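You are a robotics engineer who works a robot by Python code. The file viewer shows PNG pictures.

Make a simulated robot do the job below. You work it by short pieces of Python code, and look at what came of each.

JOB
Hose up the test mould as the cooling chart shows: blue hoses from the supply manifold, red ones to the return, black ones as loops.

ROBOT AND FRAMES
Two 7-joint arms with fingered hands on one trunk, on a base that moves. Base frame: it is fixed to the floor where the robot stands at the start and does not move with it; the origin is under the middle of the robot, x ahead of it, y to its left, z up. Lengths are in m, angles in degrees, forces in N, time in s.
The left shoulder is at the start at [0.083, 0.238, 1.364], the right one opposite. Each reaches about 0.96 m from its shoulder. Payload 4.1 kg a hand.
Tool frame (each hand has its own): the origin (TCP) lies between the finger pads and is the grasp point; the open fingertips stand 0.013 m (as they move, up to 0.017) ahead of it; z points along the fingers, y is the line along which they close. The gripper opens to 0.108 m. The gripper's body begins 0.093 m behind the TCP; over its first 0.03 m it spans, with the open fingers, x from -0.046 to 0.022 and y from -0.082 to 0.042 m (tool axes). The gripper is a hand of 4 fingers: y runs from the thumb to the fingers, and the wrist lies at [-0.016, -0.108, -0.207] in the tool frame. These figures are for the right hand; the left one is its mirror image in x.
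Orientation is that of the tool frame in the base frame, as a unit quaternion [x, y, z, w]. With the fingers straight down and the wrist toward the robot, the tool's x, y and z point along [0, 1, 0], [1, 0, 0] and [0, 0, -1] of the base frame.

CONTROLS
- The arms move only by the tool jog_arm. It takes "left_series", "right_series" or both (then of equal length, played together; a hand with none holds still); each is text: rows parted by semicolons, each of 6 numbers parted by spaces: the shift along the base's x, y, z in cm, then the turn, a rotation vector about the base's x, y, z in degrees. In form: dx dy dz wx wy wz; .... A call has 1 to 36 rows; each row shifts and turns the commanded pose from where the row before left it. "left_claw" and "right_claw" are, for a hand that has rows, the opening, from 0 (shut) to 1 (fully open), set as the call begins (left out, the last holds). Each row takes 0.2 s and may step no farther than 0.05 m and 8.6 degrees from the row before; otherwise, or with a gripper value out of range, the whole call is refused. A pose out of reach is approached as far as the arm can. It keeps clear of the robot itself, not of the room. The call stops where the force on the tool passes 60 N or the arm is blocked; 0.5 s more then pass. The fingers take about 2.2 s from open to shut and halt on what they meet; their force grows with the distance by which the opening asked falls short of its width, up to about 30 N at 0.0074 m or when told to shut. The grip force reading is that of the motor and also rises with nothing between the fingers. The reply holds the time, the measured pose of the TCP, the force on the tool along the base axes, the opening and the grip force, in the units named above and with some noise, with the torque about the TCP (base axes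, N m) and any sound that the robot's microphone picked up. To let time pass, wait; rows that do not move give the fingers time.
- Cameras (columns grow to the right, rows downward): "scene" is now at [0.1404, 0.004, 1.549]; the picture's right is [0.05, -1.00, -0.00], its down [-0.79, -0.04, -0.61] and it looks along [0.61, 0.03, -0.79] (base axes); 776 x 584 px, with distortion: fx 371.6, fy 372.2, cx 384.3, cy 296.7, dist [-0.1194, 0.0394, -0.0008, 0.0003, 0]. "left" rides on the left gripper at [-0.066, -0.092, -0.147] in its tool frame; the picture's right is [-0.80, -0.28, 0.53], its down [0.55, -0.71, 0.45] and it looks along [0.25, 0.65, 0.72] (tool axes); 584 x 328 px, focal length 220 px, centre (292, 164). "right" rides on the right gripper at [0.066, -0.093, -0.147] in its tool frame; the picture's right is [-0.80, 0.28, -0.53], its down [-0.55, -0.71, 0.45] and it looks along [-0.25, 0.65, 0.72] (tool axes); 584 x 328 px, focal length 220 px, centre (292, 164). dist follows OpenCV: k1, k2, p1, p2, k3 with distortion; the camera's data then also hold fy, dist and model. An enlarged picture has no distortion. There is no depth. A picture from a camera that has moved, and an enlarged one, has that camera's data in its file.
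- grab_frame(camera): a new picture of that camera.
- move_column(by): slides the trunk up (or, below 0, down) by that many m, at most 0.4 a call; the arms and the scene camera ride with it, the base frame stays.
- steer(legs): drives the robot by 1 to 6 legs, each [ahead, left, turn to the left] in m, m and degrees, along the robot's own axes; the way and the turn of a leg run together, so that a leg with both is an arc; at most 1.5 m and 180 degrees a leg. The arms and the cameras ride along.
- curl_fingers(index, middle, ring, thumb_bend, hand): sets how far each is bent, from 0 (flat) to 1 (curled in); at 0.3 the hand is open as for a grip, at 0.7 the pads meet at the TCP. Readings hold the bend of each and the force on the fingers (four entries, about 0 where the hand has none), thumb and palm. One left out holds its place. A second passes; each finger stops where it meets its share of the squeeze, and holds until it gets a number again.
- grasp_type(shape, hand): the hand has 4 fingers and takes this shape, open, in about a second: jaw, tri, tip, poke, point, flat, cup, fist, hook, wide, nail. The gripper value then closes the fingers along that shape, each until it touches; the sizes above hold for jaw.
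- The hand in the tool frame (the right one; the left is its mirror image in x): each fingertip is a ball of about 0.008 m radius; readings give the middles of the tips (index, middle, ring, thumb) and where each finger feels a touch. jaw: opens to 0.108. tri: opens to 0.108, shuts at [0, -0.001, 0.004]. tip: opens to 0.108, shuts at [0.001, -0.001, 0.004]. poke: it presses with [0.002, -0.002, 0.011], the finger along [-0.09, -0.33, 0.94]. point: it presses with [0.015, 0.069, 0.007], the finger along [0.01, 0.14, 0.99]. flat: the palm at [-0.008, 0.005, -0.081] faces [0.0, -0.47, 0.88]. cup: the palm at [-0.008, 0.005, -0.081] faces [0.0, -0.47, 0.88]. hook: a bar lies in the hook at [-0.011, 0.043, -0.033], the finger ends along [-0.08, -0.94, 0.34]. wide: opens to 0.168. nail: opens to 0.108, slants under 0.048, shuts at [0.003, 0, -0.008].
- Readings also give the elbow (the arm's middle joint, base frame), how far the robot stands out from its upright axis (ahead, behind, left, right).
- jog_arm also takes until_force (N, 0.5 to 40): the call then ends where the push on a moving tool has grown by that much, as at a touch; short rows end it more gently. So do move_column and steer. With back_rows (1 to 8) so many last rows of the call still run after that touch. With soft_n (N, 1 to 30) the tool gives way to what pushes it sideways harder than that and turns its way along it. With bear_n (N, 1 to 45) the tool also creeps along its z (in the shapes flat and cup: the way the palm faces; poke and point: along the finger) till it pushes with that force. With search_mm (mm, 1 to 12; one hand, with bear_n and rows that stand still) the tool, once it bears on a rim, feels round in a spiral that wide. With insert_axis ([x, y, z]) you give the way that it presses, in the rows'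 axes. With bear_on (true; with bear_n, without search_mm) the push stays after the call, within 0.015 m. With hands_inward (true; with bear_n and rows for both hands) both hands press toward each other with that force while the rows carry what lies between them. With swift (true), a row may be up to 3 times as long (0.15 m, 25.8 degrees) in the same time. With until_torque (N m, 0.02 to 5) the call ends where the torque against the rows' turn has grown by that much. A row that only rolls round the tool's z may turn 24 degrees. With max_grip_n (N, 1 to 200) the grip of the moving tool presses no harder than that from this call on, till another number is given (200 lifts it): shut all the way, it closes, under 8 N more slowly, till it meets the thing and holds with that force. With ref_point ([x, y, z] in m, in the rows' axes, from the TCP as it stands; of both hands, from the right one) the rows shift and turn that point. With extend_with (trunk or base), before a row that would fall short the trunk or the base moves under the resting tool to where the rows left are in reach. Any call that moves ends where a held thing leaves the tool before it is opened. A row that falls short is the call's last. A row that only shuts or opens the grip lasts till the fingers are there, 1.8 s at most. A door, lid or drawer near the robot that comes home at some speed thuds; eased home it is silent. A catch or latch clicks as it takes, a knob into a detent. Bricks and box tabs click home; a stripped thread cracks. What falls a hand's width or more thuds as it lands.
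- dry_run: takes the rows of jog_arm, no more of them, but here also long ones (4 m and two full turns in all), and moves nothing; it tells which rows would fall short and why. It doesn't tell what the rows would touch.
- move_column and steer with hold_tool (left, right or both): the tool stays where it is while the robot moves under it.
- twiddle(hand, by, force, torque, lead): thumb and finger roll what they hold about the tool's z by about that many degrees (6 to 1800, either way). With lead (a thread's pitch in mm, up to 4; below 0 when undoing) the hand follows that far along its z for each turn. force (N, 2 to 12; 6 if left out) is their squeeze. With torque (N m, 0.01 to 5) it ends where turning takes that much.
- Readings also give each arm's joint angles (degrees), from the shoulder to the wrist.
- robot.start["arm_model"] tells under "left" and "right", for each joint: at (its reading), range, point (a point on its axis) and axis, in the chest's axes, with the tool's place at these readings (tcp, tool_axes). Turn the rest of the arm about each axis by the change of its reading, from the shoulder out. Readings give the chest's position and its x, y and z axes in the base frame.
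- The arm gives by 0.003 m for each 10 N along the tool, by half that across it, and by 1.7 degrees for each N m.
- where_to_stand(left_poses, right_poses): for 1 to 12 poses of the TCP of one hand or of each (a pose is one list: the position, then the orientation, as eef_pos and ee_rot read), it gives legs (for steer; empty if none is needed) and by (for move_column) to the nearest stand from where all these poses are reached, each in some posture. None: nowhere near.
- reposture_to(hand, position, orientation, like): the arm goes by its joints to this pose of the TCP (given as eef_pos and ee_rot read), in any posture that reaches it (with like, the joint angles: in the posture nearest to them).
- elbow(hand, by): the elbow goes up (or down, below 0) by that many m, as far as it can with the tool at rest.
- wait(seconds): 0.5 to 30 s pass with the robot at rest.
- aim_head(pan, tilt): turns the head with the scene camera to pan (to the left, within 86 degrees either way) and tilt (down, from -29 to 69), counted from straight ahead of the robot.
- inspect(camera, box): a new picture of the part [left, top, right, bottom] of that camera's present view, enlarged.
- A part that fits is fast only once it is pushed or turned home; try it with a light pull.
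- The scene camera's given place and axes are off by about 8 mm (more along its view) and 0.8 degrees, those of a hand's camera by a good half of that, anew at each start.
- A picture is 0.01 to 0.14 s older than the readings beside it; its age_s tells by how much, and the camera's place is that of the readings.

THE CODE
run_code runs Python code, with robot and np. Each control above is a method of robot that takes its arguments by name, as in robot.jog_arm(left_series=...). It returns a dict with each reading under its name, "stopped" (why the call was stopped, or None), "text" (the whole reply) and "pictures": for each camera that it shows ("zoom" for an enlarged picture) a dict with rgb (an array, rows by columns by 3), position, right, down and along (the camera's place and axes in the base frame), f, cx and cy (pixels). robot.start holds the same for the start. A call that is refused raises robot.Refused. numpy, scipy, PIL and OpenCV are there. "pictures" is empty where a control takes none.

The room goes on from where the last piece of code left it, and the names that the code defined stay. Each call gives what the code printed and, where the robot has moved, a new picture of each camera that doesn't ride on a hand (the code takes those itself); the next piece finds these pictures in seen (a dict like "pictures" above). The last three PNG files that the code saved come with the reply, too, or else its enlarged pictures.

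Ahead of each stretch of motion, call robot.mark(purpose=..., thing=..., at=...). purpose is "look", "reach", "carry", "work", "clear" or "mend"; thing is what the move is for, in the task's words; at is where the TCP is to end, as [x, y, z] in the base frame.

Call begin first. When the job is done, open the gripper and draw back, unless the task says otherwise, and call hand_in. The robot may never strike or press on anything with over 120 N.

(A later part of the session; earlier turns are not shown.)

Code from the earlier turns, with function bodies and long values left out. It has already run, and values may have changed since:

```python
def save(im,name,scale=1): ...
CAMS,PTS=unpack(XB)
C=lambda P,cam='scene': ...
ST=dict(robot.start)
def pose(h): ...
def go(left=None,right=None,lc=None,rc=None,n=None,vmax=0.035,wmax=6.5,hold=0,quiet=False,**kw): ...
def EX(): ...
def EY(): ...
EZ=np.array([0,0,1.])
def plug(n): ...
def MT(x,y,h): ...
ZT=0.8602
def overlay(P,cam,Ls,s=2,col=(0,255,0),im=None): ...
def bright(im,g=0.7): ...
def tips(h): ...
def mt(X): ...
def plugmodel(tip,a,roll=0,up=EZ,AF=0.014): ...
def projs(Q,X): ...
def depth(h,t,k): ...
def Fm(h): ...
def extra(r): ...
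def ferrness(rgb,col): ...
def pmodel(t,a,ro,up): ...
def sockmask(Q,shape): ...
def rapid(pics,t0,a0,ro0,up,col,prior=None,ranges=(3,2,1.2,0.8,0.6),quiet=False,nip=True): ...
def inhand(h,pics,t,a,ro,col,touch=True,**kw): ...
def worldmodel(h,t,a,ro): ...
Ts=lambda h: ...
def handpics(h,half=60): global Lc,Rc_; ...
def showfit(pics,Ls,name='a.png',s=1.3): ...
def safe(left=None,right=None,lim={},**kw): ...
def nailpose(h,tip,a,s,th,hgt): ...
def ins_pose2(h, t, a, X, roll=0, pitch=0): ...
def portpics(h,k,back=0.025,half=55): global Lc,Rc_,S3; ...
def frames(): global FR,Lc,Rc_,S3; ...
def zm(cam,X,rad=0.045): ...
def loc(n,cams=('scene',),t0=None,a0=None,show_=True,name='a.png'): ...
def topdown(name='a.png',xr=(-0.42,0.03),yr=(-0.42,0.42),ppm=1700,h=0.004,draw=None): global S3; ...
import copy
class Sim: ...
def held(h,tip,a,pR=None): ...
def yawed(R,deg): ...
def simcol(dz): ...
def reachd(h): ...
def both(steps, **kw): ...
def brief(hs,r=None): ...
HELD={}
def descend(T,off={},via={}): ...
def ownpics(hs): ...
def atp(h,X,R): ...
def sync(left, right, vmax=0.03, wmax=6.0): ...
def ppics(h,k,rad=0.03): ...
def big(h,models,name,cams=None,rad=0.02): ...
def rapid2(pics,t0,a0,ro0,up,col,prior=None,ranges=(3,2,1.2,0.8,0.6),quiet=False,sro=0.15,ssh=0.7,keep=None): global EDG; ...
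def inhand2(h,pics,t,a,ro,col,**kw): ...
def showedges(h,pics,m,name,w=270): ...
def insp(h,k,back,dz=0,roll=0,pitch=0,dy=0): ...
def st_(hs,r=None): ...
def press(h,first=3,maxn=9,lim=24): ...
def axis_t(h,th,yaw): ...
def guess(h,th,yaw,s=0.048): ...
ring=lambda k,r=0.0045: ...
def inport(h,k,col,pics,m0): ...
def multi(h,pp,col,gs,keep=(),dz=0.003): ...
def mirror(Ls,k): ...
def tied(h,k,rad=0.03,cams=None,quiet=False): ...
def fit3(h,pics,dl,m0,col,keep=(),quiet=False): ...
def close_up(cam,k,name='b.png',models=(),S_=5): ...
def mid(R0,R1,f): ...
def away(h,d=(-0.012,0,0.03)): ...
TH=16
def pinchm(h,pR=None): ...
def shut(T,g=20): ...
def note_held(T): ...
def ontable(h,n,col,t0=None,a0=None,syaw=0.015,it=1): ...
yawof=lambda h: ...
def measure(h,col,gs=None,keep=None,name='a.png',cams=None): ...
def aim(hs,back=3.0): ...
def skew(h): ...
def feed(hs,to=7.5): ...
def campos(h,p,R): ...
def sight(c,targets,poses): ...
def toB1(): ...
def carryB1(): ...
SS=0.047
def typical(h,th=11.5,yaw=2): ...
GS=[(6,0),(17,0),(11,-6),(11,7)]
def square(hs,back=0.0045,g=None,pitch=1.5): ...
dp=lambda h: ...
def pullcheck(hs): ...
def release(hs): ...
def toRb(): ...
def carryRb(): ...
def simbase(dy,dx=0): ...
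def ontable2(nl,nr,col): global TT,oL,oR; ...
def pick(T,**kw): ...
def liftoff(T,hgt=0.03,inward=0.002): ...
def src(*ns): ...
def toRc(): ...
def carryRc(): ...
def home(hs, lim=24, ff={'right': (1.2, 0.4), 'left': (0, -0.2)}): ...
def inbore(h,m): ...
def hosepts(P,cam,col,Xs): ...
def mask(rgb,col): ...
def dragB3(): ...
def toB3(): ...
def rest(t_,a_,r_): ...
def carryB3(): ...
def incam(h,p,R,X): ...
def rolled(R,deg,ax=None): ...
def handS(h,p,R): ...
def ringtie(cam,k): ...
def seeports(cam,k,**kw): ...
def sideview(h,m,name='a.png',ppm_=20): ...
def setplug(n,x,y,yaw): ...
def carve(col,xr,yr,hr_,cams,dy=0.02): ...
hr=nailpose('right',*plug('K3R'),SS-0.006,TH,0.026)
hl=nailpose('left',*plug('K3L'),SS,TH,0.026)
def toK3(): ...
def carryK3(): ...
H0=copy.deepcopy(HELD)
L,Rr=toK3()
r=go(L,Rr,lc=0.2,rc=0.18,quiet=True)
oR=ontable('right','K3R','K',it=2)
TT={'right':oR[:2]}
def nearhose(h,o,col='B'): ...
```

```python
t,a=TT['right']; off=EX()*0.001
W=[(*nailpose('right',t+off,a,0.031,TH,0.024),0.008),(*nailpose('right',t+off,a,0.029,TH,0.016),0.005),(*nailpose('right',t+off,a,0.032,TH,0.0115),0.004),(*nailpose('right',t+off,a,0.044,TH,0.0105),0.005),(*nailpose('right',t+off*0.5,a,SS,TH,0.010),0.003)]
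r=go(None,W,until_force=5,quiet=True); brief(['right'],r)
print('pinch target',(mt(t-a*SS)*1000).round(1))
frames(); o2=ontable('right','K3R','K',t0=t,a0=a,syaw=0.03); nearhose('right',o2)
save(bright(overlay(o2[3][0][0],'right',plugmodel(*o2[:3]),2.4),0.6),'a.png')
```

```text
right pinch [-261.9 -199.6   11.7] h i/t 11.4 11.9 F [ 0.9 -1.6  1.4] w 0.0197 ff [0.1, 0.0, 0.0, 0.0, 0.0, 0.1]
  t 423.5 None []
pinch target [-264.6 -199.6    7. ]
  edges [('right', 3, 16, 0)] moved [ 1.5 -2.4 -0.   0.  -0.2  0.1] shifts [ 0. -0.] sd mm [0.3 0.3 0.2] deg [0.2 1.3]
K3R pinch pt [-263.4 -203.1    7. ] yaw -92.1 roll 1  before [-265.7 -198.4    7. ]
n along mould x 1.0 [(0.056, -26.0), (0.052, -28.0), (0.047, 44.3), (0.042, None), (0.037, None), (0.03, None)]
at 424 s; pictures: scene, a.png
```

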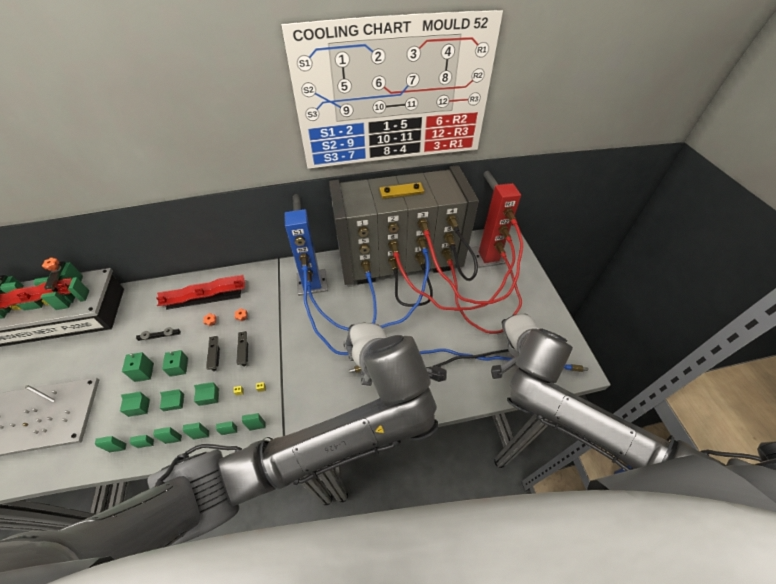

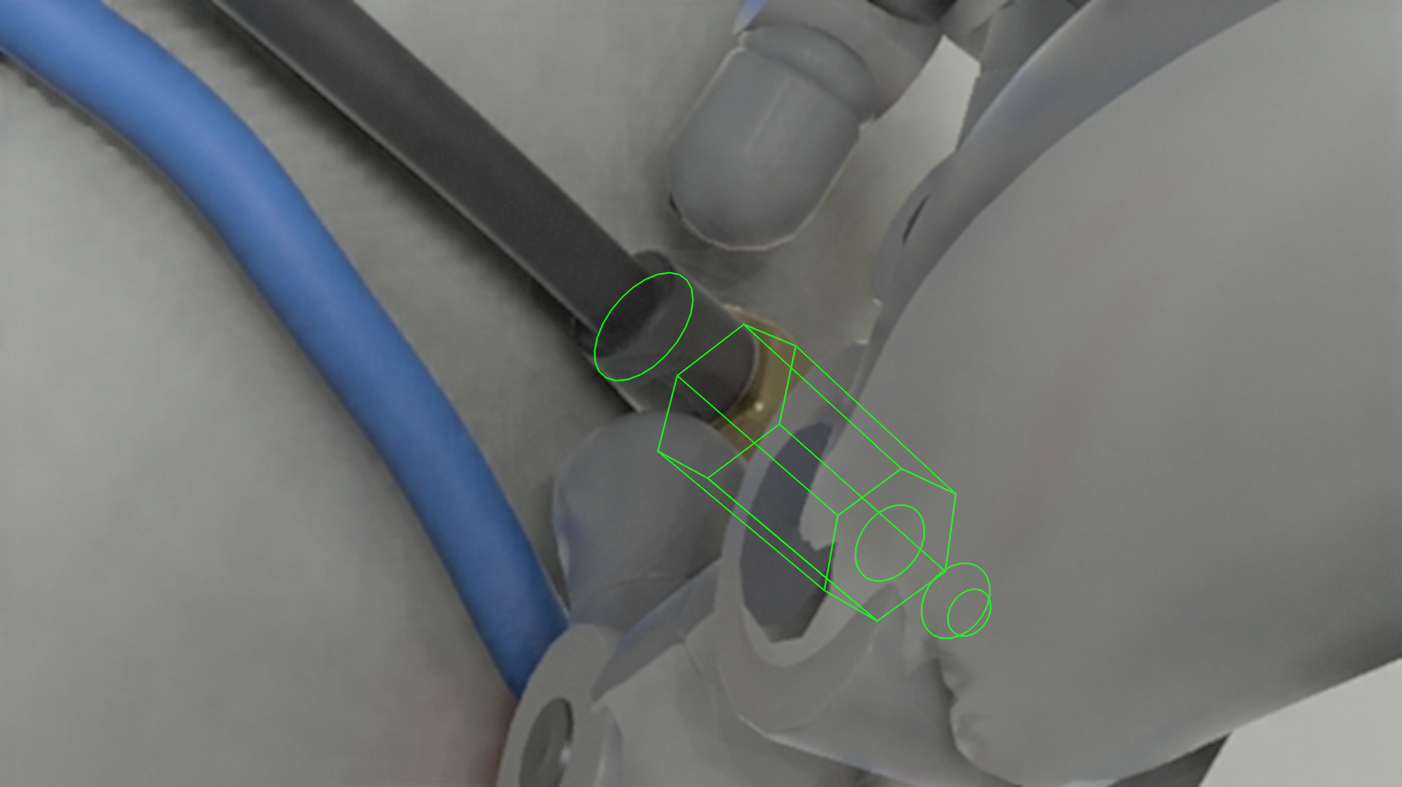

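```python
r=both({'right':[(0,0,-1),(0,0,0)]},bear_n=3); brief(['right'],r)
if max(mt(x)[2] for x in tips('right'))>0.0135: raise RuntimeError('high')
shut(TT,g=14); note_held(TT)
robot.mark(purpose='carry',thing='black hose to ports 5 and 1',at=list(map(float,PTS['5']-EX()*0.055)))
liftoff(TT,inward=0.003)
frames(); loc('K3L',show_=True,name='b.png')
p,R=pose('right'); z=zm('right',p+R.apply(HELD['right'][0]-HELD['right'][1]*0.04),0.04); save(bright(z['rgb'],0.6),'c.png',1.5)
topdown('a.png')
```

```text
right pinch [-262.  -199.1   11.3] h i/t 10.9 11.6 F [-0.1 -2.1  2.8] w 0.0198 ff [0.0, 0.0, 0.0, 0.0, 0.0, 0.1]
  t 424.2 None []
  right pinch [-265.1 -198.9   10.1] h i/t 9.8 10.5 F [-0.9 -0.6  3.3] w 0.0036 ff [8.7, 0.0, 0.1, 0.0, 8.8, 0.0]
  t 426.1 None []
  right pinch [-266.3 -198.7   11. ] h i/t 11.4 10.5 F [-0.4 -0.6  4. ] w 0.0031 ff [14.3, 0.0, 0.0, 0.1, 14.3, 0.0]
  t 427.0 None []
right s 0.0478 held [-0.0431 -0.0019  0.0085] [-0.962  0.023  0.273] touch [[0.001, 0.0038, -0.0064], None, None, [-0.0009, -0.0066, -0.0032]]
  right pinch [-265.2 -196.1   31.5] h i/t 32.0 31.1 F [0.8 0.2 0.1] w 0.0036 ff [14.5, 0.1, 0.0, 0.1, 14.3, 0.1]
  t 428.3 None []
[([[0.0008, 0.0045, -0.0058], None, None, [-0.0011, -0.0072, -0.0026]], 2.1)]
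plug centre [-0.2601  0.09    0.007 ] yaw 75.4 score -412
at 428 s; pictures: scene, b.png, c.png, a.png
```

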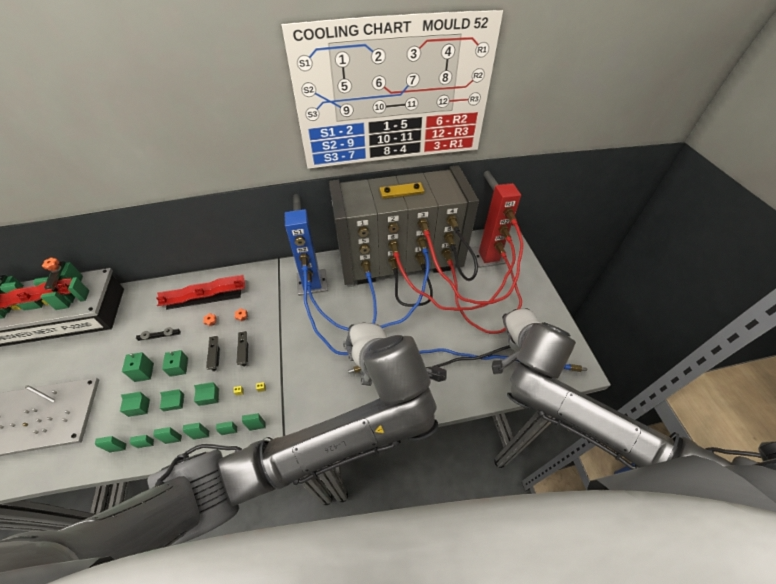

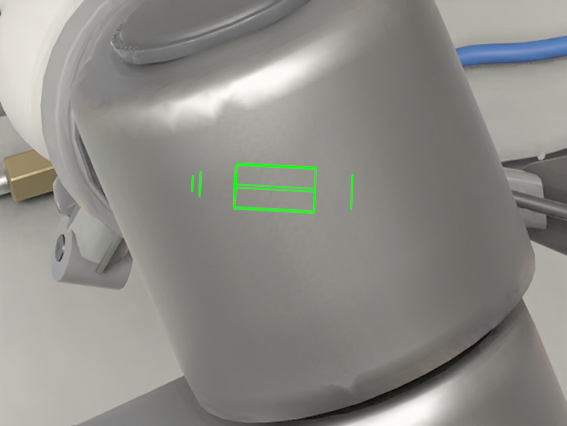

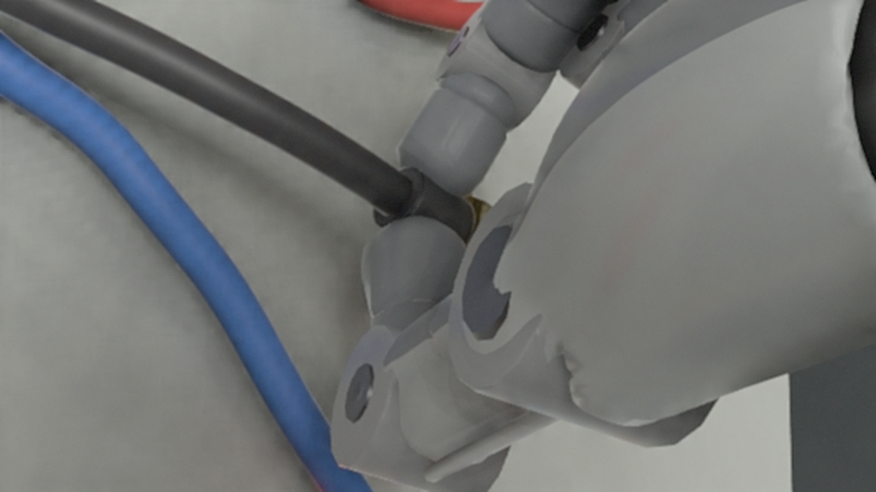

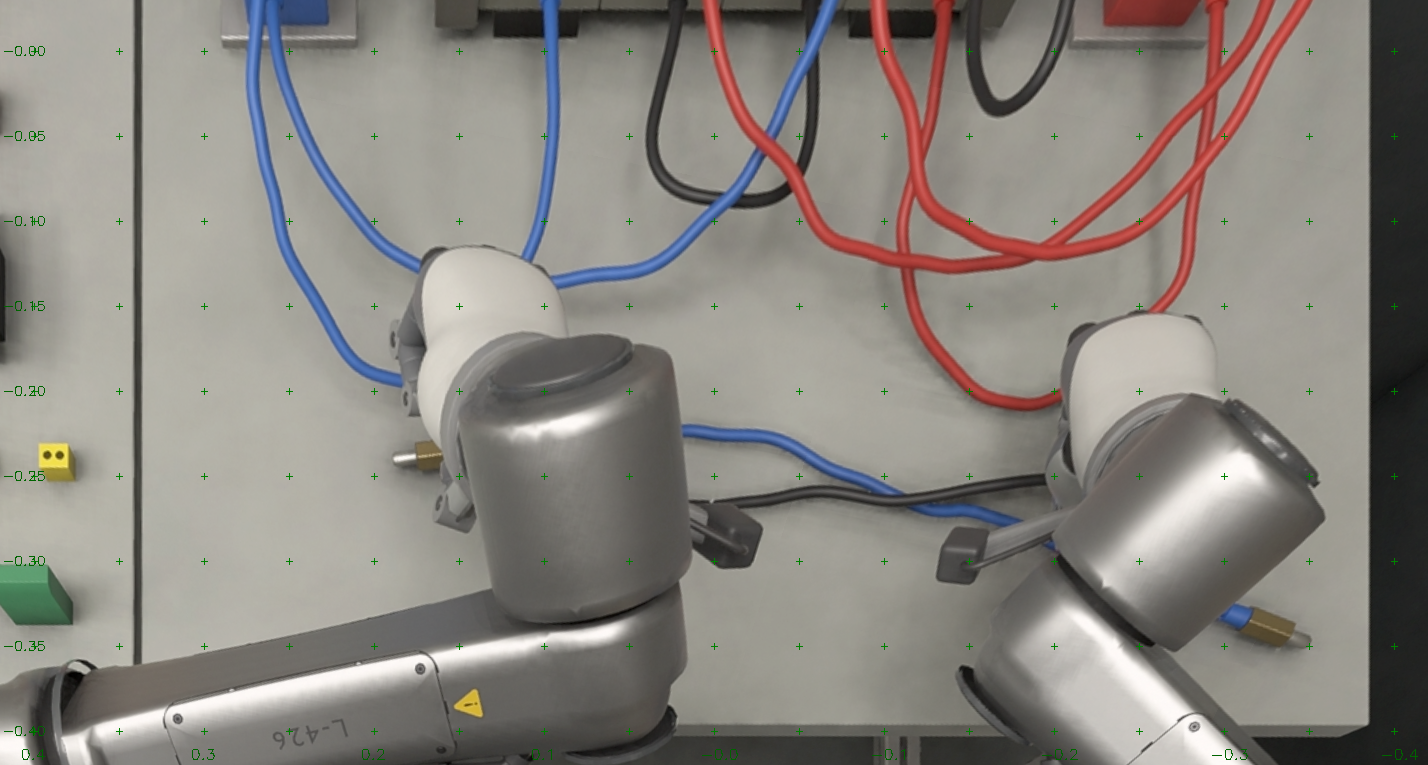

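```python
setplug('K3L',-0.2699,0.0886,88.3)
oL=ontable('left','K3L','K',syaw=0.05,it=3); nearhose('left',oL)
save(bright(overlay(oL[3][0][0],'left',plugmodel(*oL[:3]),1.4),0.6),'a.png')
PTS['K3L.t']=oL[0]; PTS['K3L.f']=oL[0]-oL[1]*0.052
hl=nailpose('left',*plug('K3L'),SS,TH,0.026)
b=pinchm('right'); Rr_=pose('right')[1]
L,Rr=sync([atp('left',MT(-0.278,0.135,0.09),hl[1]),(hl[0]+EZ*0.025+EY()*0.008,hl[1]),(*hl,0.015)],[atp('right',MT(b[0]+0.006,b[1]+0.001,0.036),yawed(Rr_,14)),atp('right',MT(b[0]+0.012,b[1]+0.003,0.04),yawed(Rr_,26)),atp('right',MT(b[0]+0.013,b[1]+0.003,0.04),yawed(Rr_,27))])
try: safe(L,Rr)
except RuntimeError as e: print(e)
```

```text
edges [('left', 125, 18, 0)] moved [ 1.1  1.9 -0.1  0.  -1.7  0.9] shifts [0. 0.] sd mm [0.1 0.1 0.2] deg [0.2 0.3]
  edges [('left', 127, 17, 0)] moved [ 0.  -0.  -0.   0.  -0.   0.9] shifts [0. 0.] sd mm [0.1 0.1 0.2] deg [0.2 0.3]
  edges [('left', 127, 16, 0)] moved [ 0.  -0.   0.  -0.  -0.   0.9] shifts [0. 0.] sd mm [0.1 0.1 0.2] deg [0.2 0.3]
K3L pinch pt [-268.9   71.4    6.9] yaw 91.2 roll 5  before [-270.5   69.6    7. ]
n along mould x -1.0 [(0.056, -38.2), (0.052, -38.2), (0.047, -38.2), (0.042, -38.5), (0.037, -38.7), (0.03, -39.2)]
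9 rows; near: {'l table': (7, 8, 11), 'r table': (13, 0, 11), 'arms': (34, 6, [21, 29])} ik err {'left': np.float64(0.2), 'right': np.float64(0.2)} joint margin {'left': (8, np.int64(6)), 'right': (35, np.int64(4))} TCP gap max 0.364
   left end q [ 26.  -5. -72.  77. -19. -96.  77.] elbow [0.232 0.411 1.081]
   right end q [  4.  56. -45. 109.   4. -41.  36.] elbow [ 0.104 -0.3    1.191]
at 428 s; pictures: a.png
```

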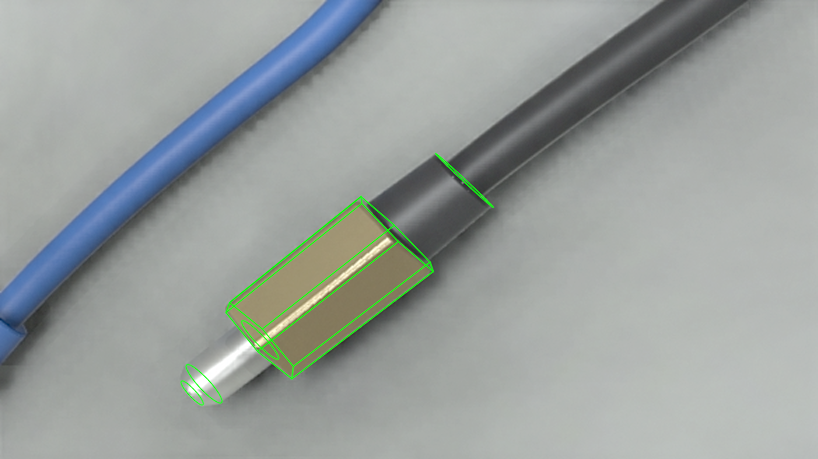

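```python
robot.mark(purpose='reach',thing='other plug of the black hose',at=list(map(float,hl[0])))
r=go(L,Rr,lc=0.2,rc=0,quiet=True,max_grip_n=12); brief(['left','right'],r); print(skew('right'),ST['left_joint angles'],ST['right_joint angles'])
frames(); oL=ontable('left','K3L','K',syaw=0.1,it=3); TT={'left':oL[:2]}; nearhose('left',oL)
save(bright(overlay(oL[3][0][0],'left',plugmodel(*oL[:3]),1.8),0.6),'a.png')
```

```text
left pinch [-268.6   73.    29. ] h i/t 29.1 28.9 F [ 0.4 -0.1 -0.6] w 0.0226 ff [0.1, 0.1, 0.1, 0.0, 0.0, 0.1]
  right pinch [-251.5 -194.    41.8] h i/t 42.1 41.4 F [-0.4  0.4 -0.4] w 0.0034 ff [13.2, 0.1, 0.0, 0.0, 12.7, 0.0]
  t 431.3 None []
2.1 [32.5, -1.4, -79.8, 79.1, -9.6, -98.9, 84.3] [3.3, 55.9, -44.5, 109.0, 3.7, -41.5, 35.4]
  edges [('left', 49, 12, 0)] moved [-1.8 -1.4  0.1 -0.   3.1 -1.1] shifts [0. 0.] sd mm [0.2 0.4 0.2] deg [0.2 0.5]
  edges [('left', 55, 18, 0)] moved [ 0.1 -2.6  0.  -0.   0.1 -0.6] shifts [ 0. -0.] sd mm [0.2 0.3 0.2] deg [0.2 0.5]
  edges [('left', 56, 18, 0)] moved [-0.  -0.1  0.  -0.   0.  -0.6] shifts [-0. -0.] sd mm [0.2 0.3 0.2] deg [0.2 0.5]
K3L pinch pt [-271.4   67.4    7. ] yaw 85.6 roll -4  before [-268.9   71.4    6.9]
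n along mould x -1.0 [(0.056, None), (0.052, -37.0), (0.047, -38.2), (0.042, -39.7), (0.037, -39.7), (0.03, -39.7)]
at 431 s; pictures: scene, a.png
```

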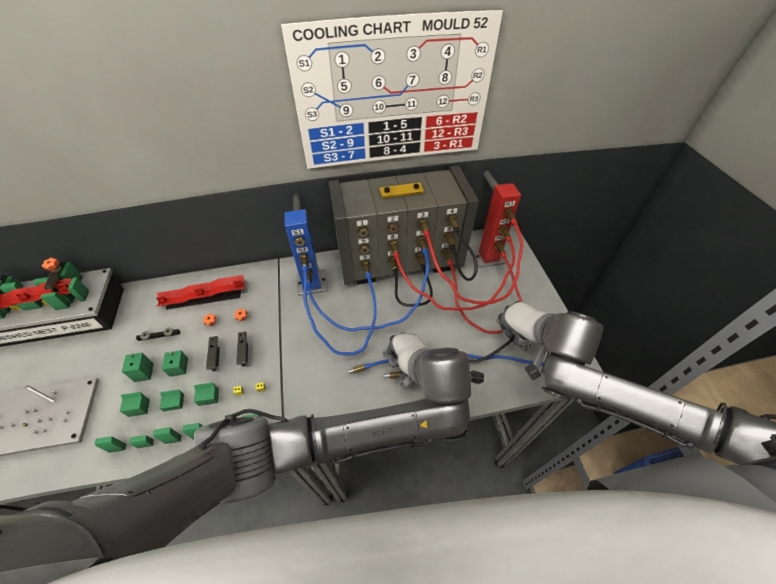

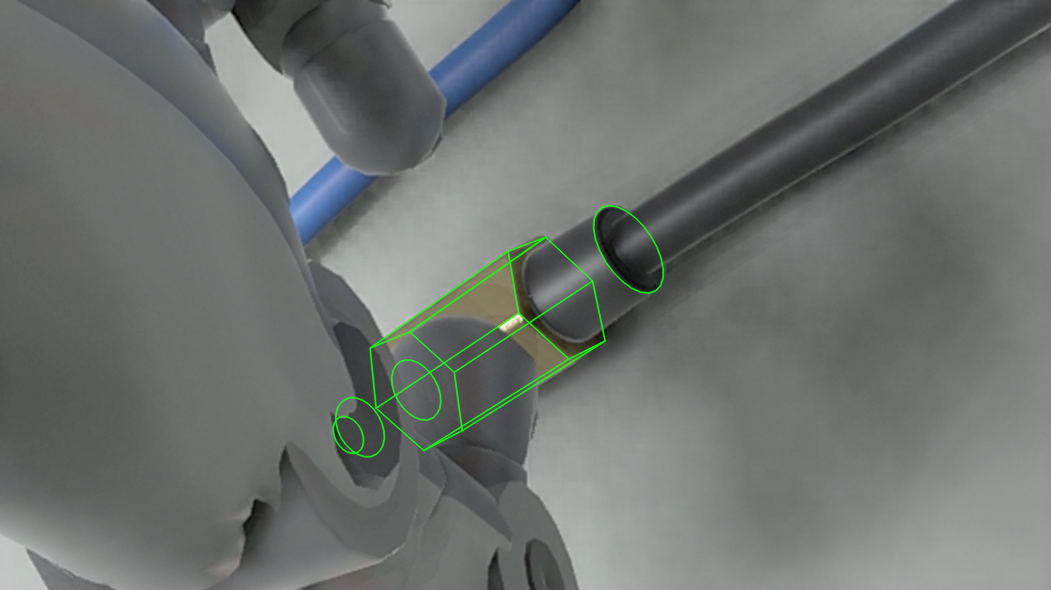

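```python
safe([nailpose('left',*TT['left'],SS,TH,0.008)],None,lim={'table':-12})
pick(TT)
robot.mark(purpose='carry',thing='black hose to ports 5 and 1',at=list(map(float,PTS['5']-EX()*0.055)))
liftoff(TT)
for h in HELD: HELD[h]=typical(h,12,4)
KK={'left':'1','right':'5'}; ROLL={'left':0,'right':0}
def carryK3():
    Rl=pose('left')[1]; Rr_=pose('right')[1]; a=pinchm('left'); b=pinchm('right')
    W_=insp('left','S1',0.03,0.0); W_=atp('left',MT(-0.078,0.262,0.18),yawed(W_[1],4)); F_=insp('right','5',0.04,0.018)
    L=[atp('left',MT(a[0]-0.002,a[1],0.085),yawed(Rl,-8)),atp('left',MT(-0.265,0.165,0.175),yawed(Rl,-25)),atp('left',MT(-0.19,0.262,0.205),yawed(Rl,-50)),(W_[0]-EX()*0.025+EZ*0.008,W_[1]),(W_[0]-EX()*0.003,W_[1]),W_]
    Rr=[atp('right',MT(b[0]-0.012,b[1]+0.014,0.09),yawed(Rr_,0)),atp('right',MT(-0.265,-0.07,0.175),yawed(Rr_,8)),atp('right',MT(-0.18,0.068,0.195),yawed(Rr_,33)),F_,(*insp('right','5',0.014,0.002),0.018),(*insp('right','5',0.010),0.005)]
    return sync(L,Rr)
L,Rr=carryK3(); safe(L,Rr,lim={'table':-12})
```

```text
2 rows; near: {'l table': (-9, 1, 11), 'r table': (22, 0, 11), 'arms': (40, 0, [21, 29])} ik err {'left': np.float64(0.0), 'right': np.float64(0.0)} joint margin {'left': (19, np.int64(6)), 'right': (35, np.int64(4))} TCP gap max 0.272
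   left end q [ 33.  -1. -82.  78.  -9. -93.  83.] elbow [0.268 0.43  1.096]
  left pinch [-272.8   66.4   10.7] h i/t 10.6 10.7 F [-1.   0.1 -0.1] w 0.0231 ff [0.0, 0.0, 0.0, 0.0, 0.3, 0.1]
  t 433.3 stopped in row 7 (left hand): the force on the tool changed by as much as was asked; the commanded pose now lies on the row's line, as far along as the tool got ["stopped in row 7 (left hand): the force on the tool changed by as much as was asked; the commanded pose now lies on the row's line, as far along as the tool got"]
  left pinch [-272.7   66.4   10.7] h i/t 10.6 10.7 F [-0.8  0.4  2.6] w 0.0225 ff [0.0, 0.0, 0.1, 0.0, 2.5, 0.0]
  t 434.2 None []
  left pinch [-274.5   65.5    9.7] h i/t 8.9 10.5 F [-0.6  0.1  3.1] w 0.0101 ff [6.5, 0.0, 0.0, 0.0, 9.2, 0.0]
  t 435.5 None []
  left pinch [-273.3   64.6   10.6] h i/t 10.2 11.1 F [-0.9  0.3  2.2] w 0.0083 ff [11.9, 0.1, 0.0, 0.0, 14.1, 0.0]
  t 436.4 None []
left s 0.0489 held [0.0433 0.0008 0.0075] [0.961 0.027 0.274] touch [[-0.0013, 0.0058, -0.0073], None, None, [-0.0019, -0.0058, -0.0057]]
  left pinch [-271.3   63.9   31.2] h i/t 30.8 31.6 F [ 0.3 -0.7 -0.2] w 0.0056 ff [6.0, 0.0, 0.0, 0.0, 6.8, 0.0]
  t 437.7 None []
[([[-0.0021, 0.0051, -0.0055], None, None, [-0.0015, -0.0057, -0.0059]], 0.7)]
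23 rows; near: {'l table': (26, 0, 11), 'l manif': (40, 22, 8), 'r table': (35, 0, 11), 'r mould': (23, 22, 9), 'r shelf': (46, 10, 22), 'arms': (38, 0, [21, 29])} ik err {'left': np.float64(0.1), 'right': np.float64(0.1)} joint margin {'left': (13, np.int64(6)), 'right': (9, np.int64(4))} TCP gap max 0.265
   left end q [ 62.  49. -78.  99.  74. -36. -19.] elbow [0.387 0.691 1.335]
   right end q [ 59.  36. -69.  83.  83. -44. -43.] elbow [ 0.404 -0.135  1.281]
at 438 s; pictures: scene
```

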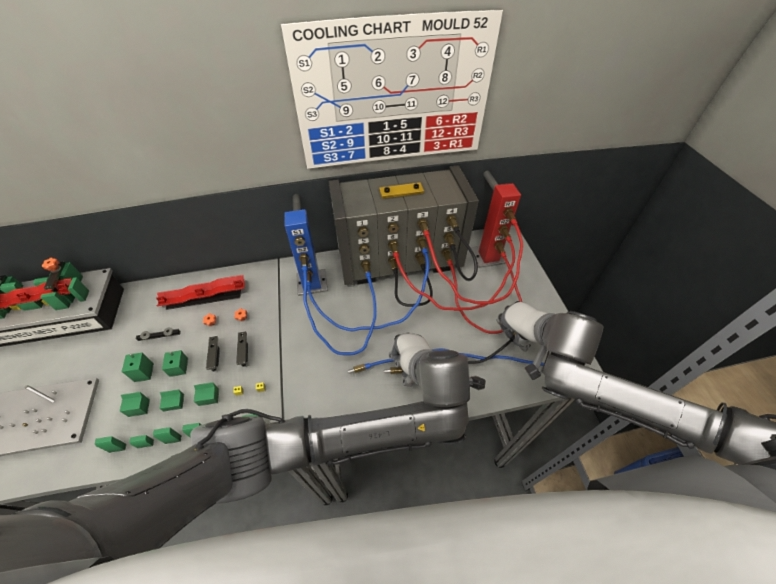

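```python
r=go(L,Rr,lc=0,rc=0,quiet=True,max_grip_n=12); st_(['right'],r); brief(['left']); print([round(float(skew(h)),1) for h in ('left','right')],ST['left_elbow'],ST['right_elbow'],ST['chest position'])
RT={('left','5')}
mR=measure('right','K',gs=GS,name='b.png'); sideview('right',mR)
```

```text
right tip [-11.5  -1.4   0. ] F [ 0.3 -0.  -1. ] T [-0.02, 0.02, -0.01] w 0.0024 ff [5.8, 0.0, 0.0, 0.0, 7.1, 0.0]
  t 443.6  []
  left pinch [-80.9 260.5 178.5] h i/t 177.1 179.9 F [ 0.6  0.9 -0.2] w 0.0044 ff [10.2, 0.0, 0.0, 0.0, 10.0, 0.1]
[1.5, 1.5] [0.3856, 0.6966, 1.3379] [0.3994, -0.1386, 1.2725] [-0.0024, 0.2483, 1.42]
  tie right []
  tie left []
  tie scene []
  edges [('right', 5, 15, 0), ('left', 18, 15, 22), ('scene', 35, 19, 0)] moved [ 0.  -0.  -0.   0.  -0.   0.2] shifts [ 0.4  0.3  0.3 -0.3 -0.4  0.2] sd mm [0.4 0.3 0.4] deg [0.3 0.4]
  right tip [-0.0439  0.0018  0.0077] theta 13.1 yaw 2.9 roll 95.6
tip rel port (mm) [-10.6  -3.   -2.3] axis yaw,pitch [-1.3 -1.2]
at 444 s; pictures: scene, b.png, a.png
```

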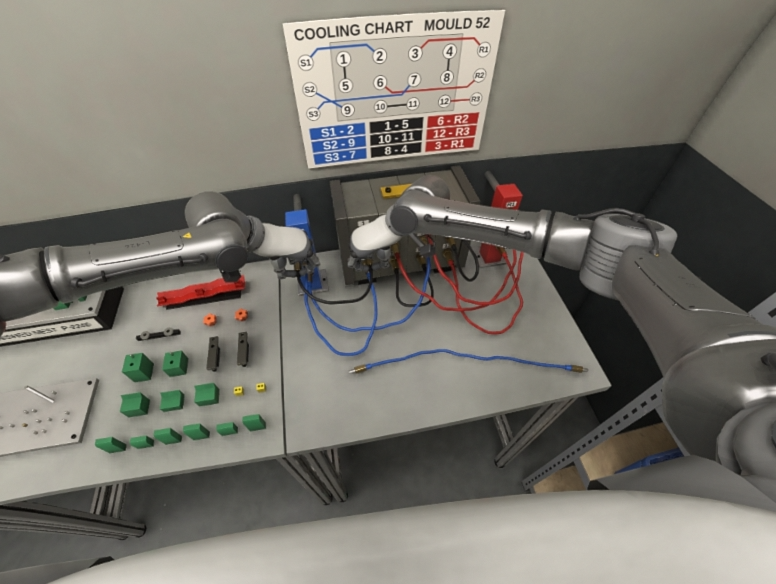

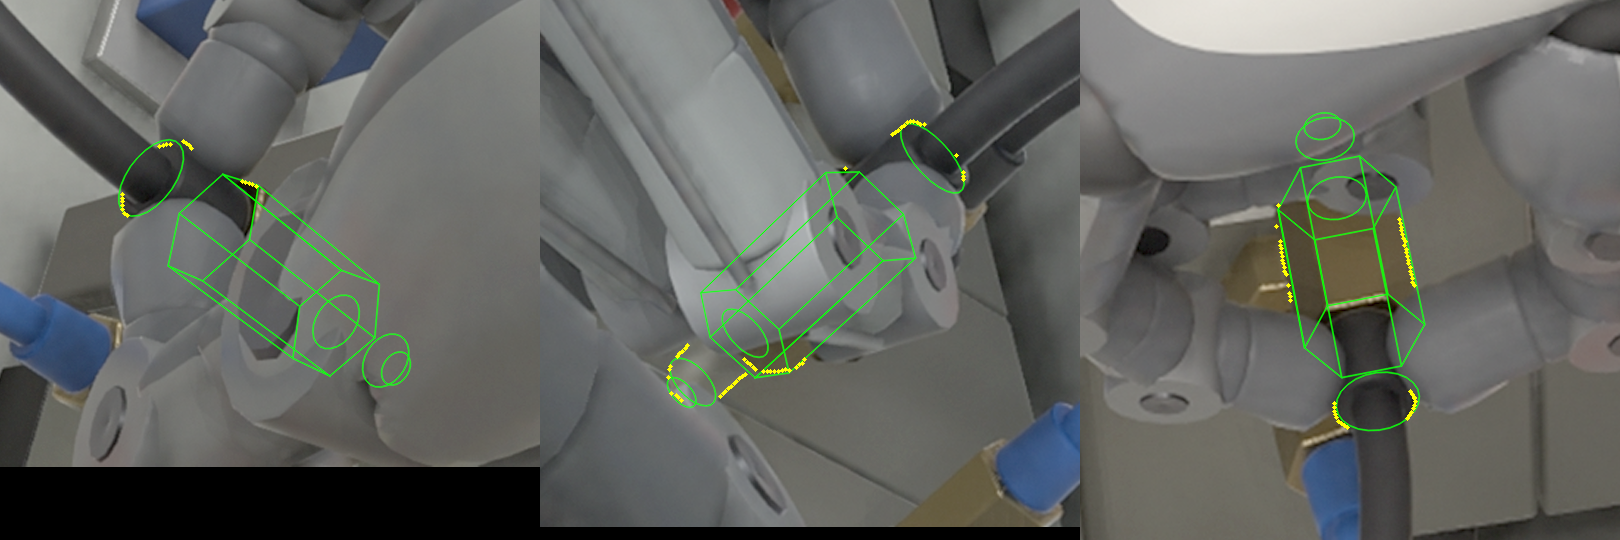

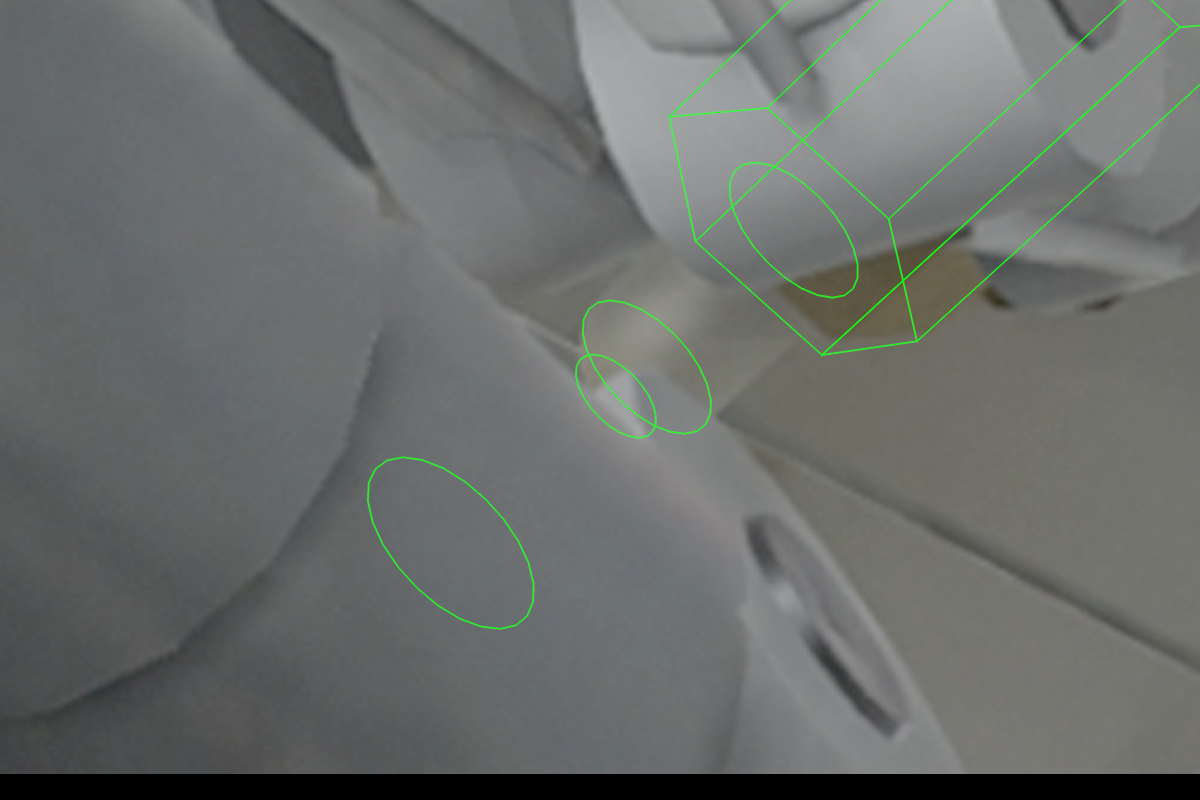

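```python
HELD['right']=mR
pR=insp('right','5',0.005,pitch=0.8); Rl=pose('left')[1]; T_=[PTS['5'],PTS['5']-EX()*0.01,PTS['5']-EX()*0.022]
c=campos('left',*pose('left')); print('now',sight(c,T_,{'right':pose('right')}),sight(c,T_,{'left':pose('left')}))
for (x,y,hh,yw) in [(-0.066,0.262,0.178,0),(-0.066,0.265,0.175,4),(-0.062,0.27,0.172,4),(-0.062,0.27,0.172,8),(-0.06,0.275,0.17,6)]:
    p,R=atp('left',MT(x,y,hh),yawed(Rl,yw)); c=campos('left',p,R); print((x,y,hh,yw),sight(c,T_,{'right':pR}),sight(c,T_,{'left':(p,R)}))
```

```text
now [7, 1, -2] [-4, -2, 2]
(-0.066, 0.262, 0.178, 0) [5, 0, -3] [-1, 3, 8]
(-0.066, 0.265, 0.175, 4) [4, -1, -3] [5, 9, 14]
(-0.062, 0.27, 0.172, 4) [5, 0, -2] [7, 11, 16]
(-0.062, 0.27, 0.172, 8) [3, -1, -2] [12, 16, 22]
(-0.06, 0.275, 0.17, 6) [5, 0, -2] [11, 15, 20]
at 444 s; pictures: none, as the robot has not moved
```

```python
W=atp('left',MT(-0.064,0.268,0.173),yawed(Rl,4))
L,Rr=sync([((W[0]+pose('left')[0])/2,mid(Rl,W[1],0.5),0.01),(*W,0.006)],[(*insp('right','5',0.007,pitch=0.8),0.004),(*insp('right','5',0.005,pitch=0.8),0.0015)],wmax=2.5)
safe(L,Rr)
robot.mark(purpose='work',thing='black hose plug into port 5',at=list(map(float,pose('right')[0]+EX()*0.025)))
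r=go(L,Rr,lc=0,rc=0,quiet=True,wmax=2.5); st_(['right'],r); brief(['left'])
mR=measure('right','K',name='b.png'); sideview('right',mR)
```

```text
4 rows; near: {'l manif': (24, 3, 8), 'r mould': (20, 3, 9)} ik err {'left': np.float64(0.1), 'right': np.float64(0.0)} joint margin {'left': (45, np.int64(4)), 'right': (59, np.int64(2))} TCP gap max 0.167
   left end q [ 62.  48. -79.  97.  71. -34. -15.] elbow [0.39  0.694 1.336]
   right end q [ 57.  36. -67.  83.  81. -45. -44.] elbow [ 0.403 -0.133  1.276]
  right tip [-6.1 -0.8 -0.9] F [0.7 0.8 0.2] T [0.03, 0.0, -0.01] w 0.0024 ff [5.8, 0.0, 0.0, 0.1, 7.0, 0.0]
  t 444.8  []
  left pinch [-65.7 267.3 172.7] h i/t 171.2 174.2 F [-0.3 -1.1 -1.7] w 0.0044 ff [10.1, 0.0, 0.0, 0.0, 9.8, 0.0]
  tie right []
  tie left [('5', [0.0, 0.2, -0.3], 94)]
  tie scene []
  edges [('right', 0, 5, 0), ('left', 31, 8, 26), ('scene', 43, 19, 0)] moved [-0.4  0.6  1.3  0.   0.1 -0.3] shifts [-0.1 -0.   0.2  0.  -0.1 -0.2] sd mm [0.5 0.3 0.5] deg [0.3 0.4]
  right tip [-0.0439  0.0025  0.0061] theta 12.9 yaw 3.0 roll 94.2
tip rel port (mm) [-6.4 -0.1  0.6] axis yaw,pitch [0.5 0.9]
at 445 s; pictures: scene, b.png, a.png
```

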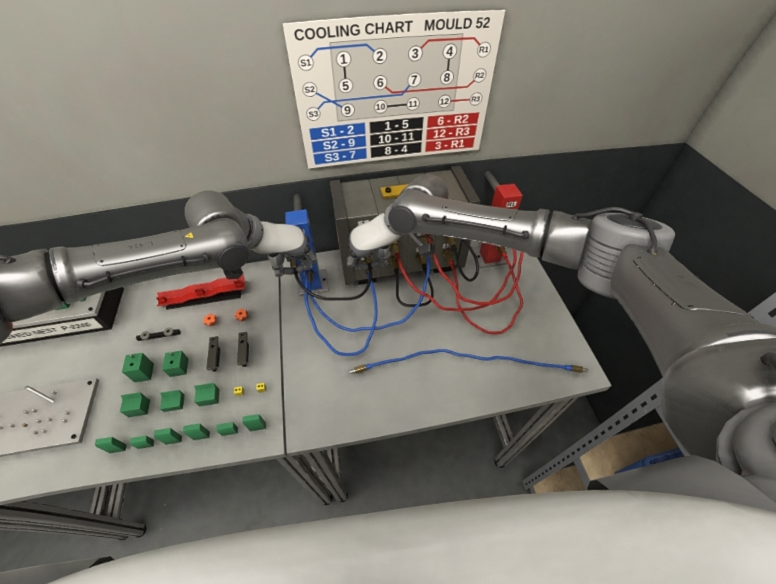

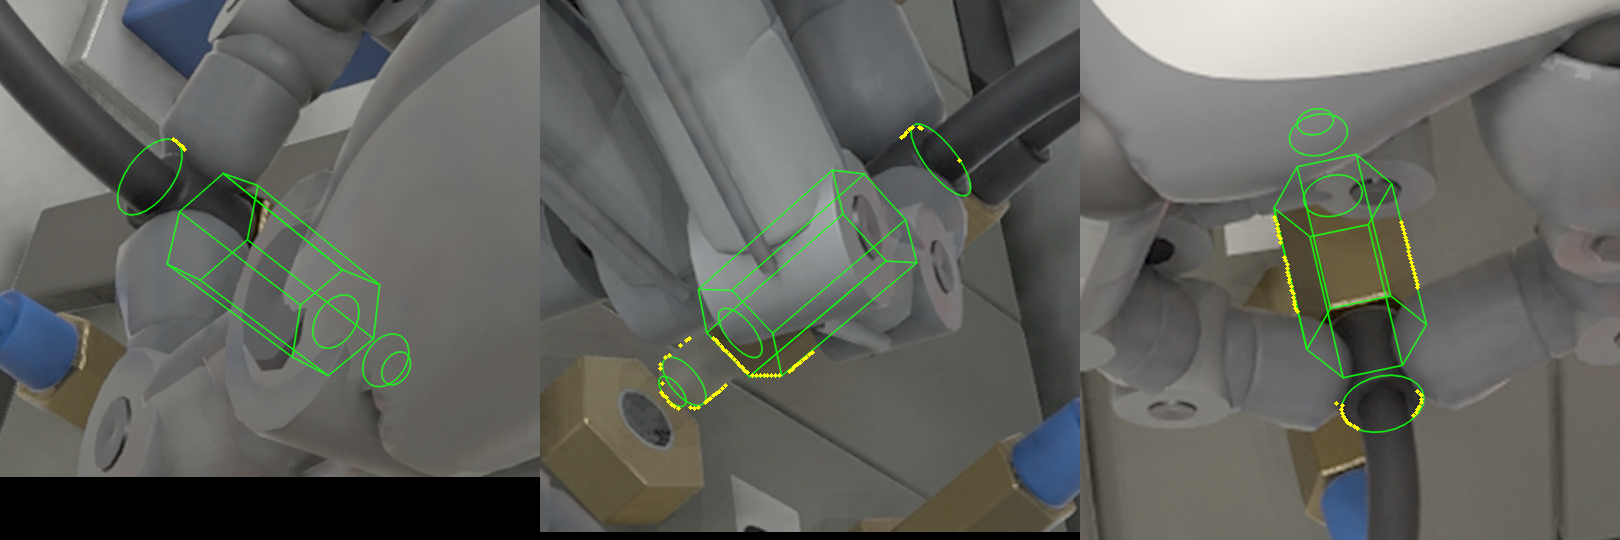

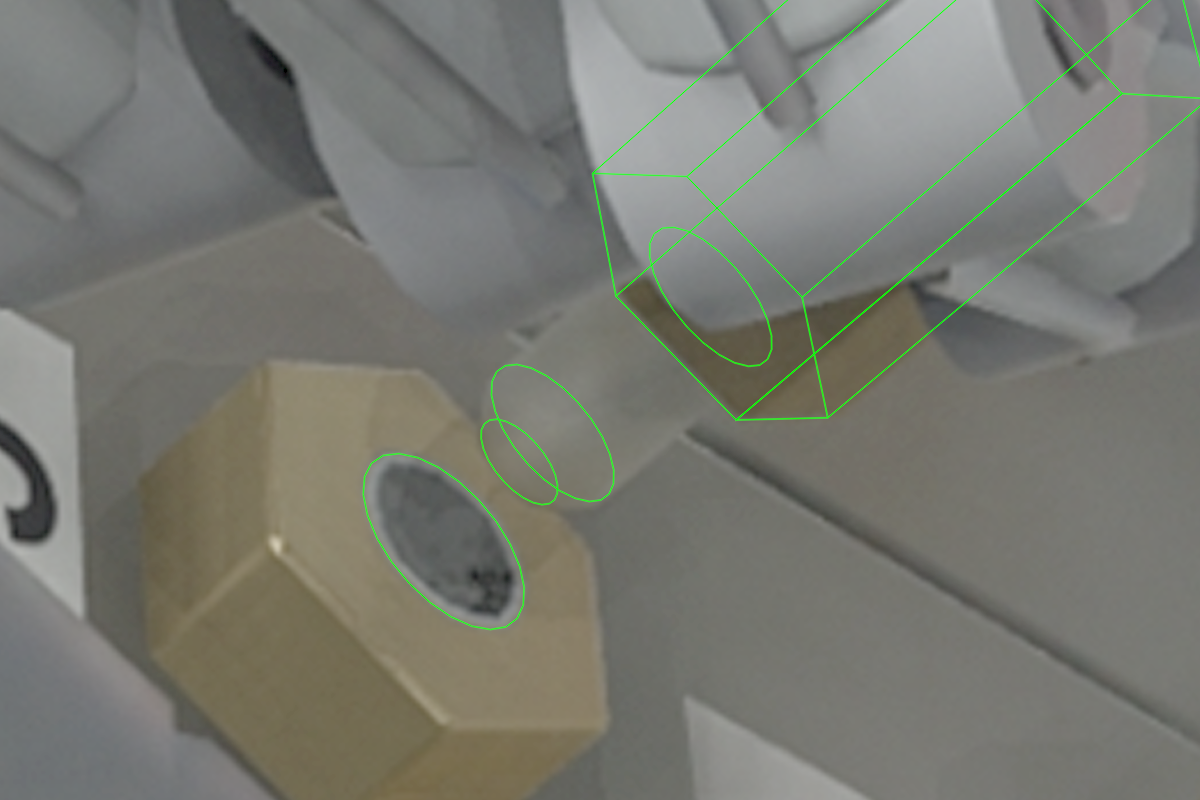

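```python
HELD['right']=mR; RT=set()
ok=feed(['right'],to=6.0); print(ok)
mR=measure('right','K',keep=(),name='b.png'); close_up('left','5','a.png')
```

```text
right tip [6.2 0.6 0.2] F [-2.1 -0.9 -0.3] T [0.01, 0.02, -0.06] w 0.0019 ff [11.2, 0.0, 0.0, 0.0, 15.5, 0.1]
  t 446.8 stopped in row 5 (right hand): the force []
  skew [np.float64(0.4)]
{'right': np.True_}
  tie right []
  tie left []
  tie scene []
  edges [('right', 4, 14, 0), ('left', 21, 16, 0), ('scene', 39, 21, 0)] moved [-0.1 -0.4 -1.6 -0.6 -0.2  0.3] shifts [ 0.2  0.   0.1 -0.2 -0.2  0.2] sd mm [0.4 0.3 0.4] deg [0.3 0.5]
  right tip [-0.0434  0.0014  0.0079] theta 13.2 yaw 2.0 roll 95.9
tip rel port (mm) [ 6.1 -0.5 -1.6] axis yaw,pitch [-0.6  0.5]
at 447 s; pictures: scene, b.png, a.png
```

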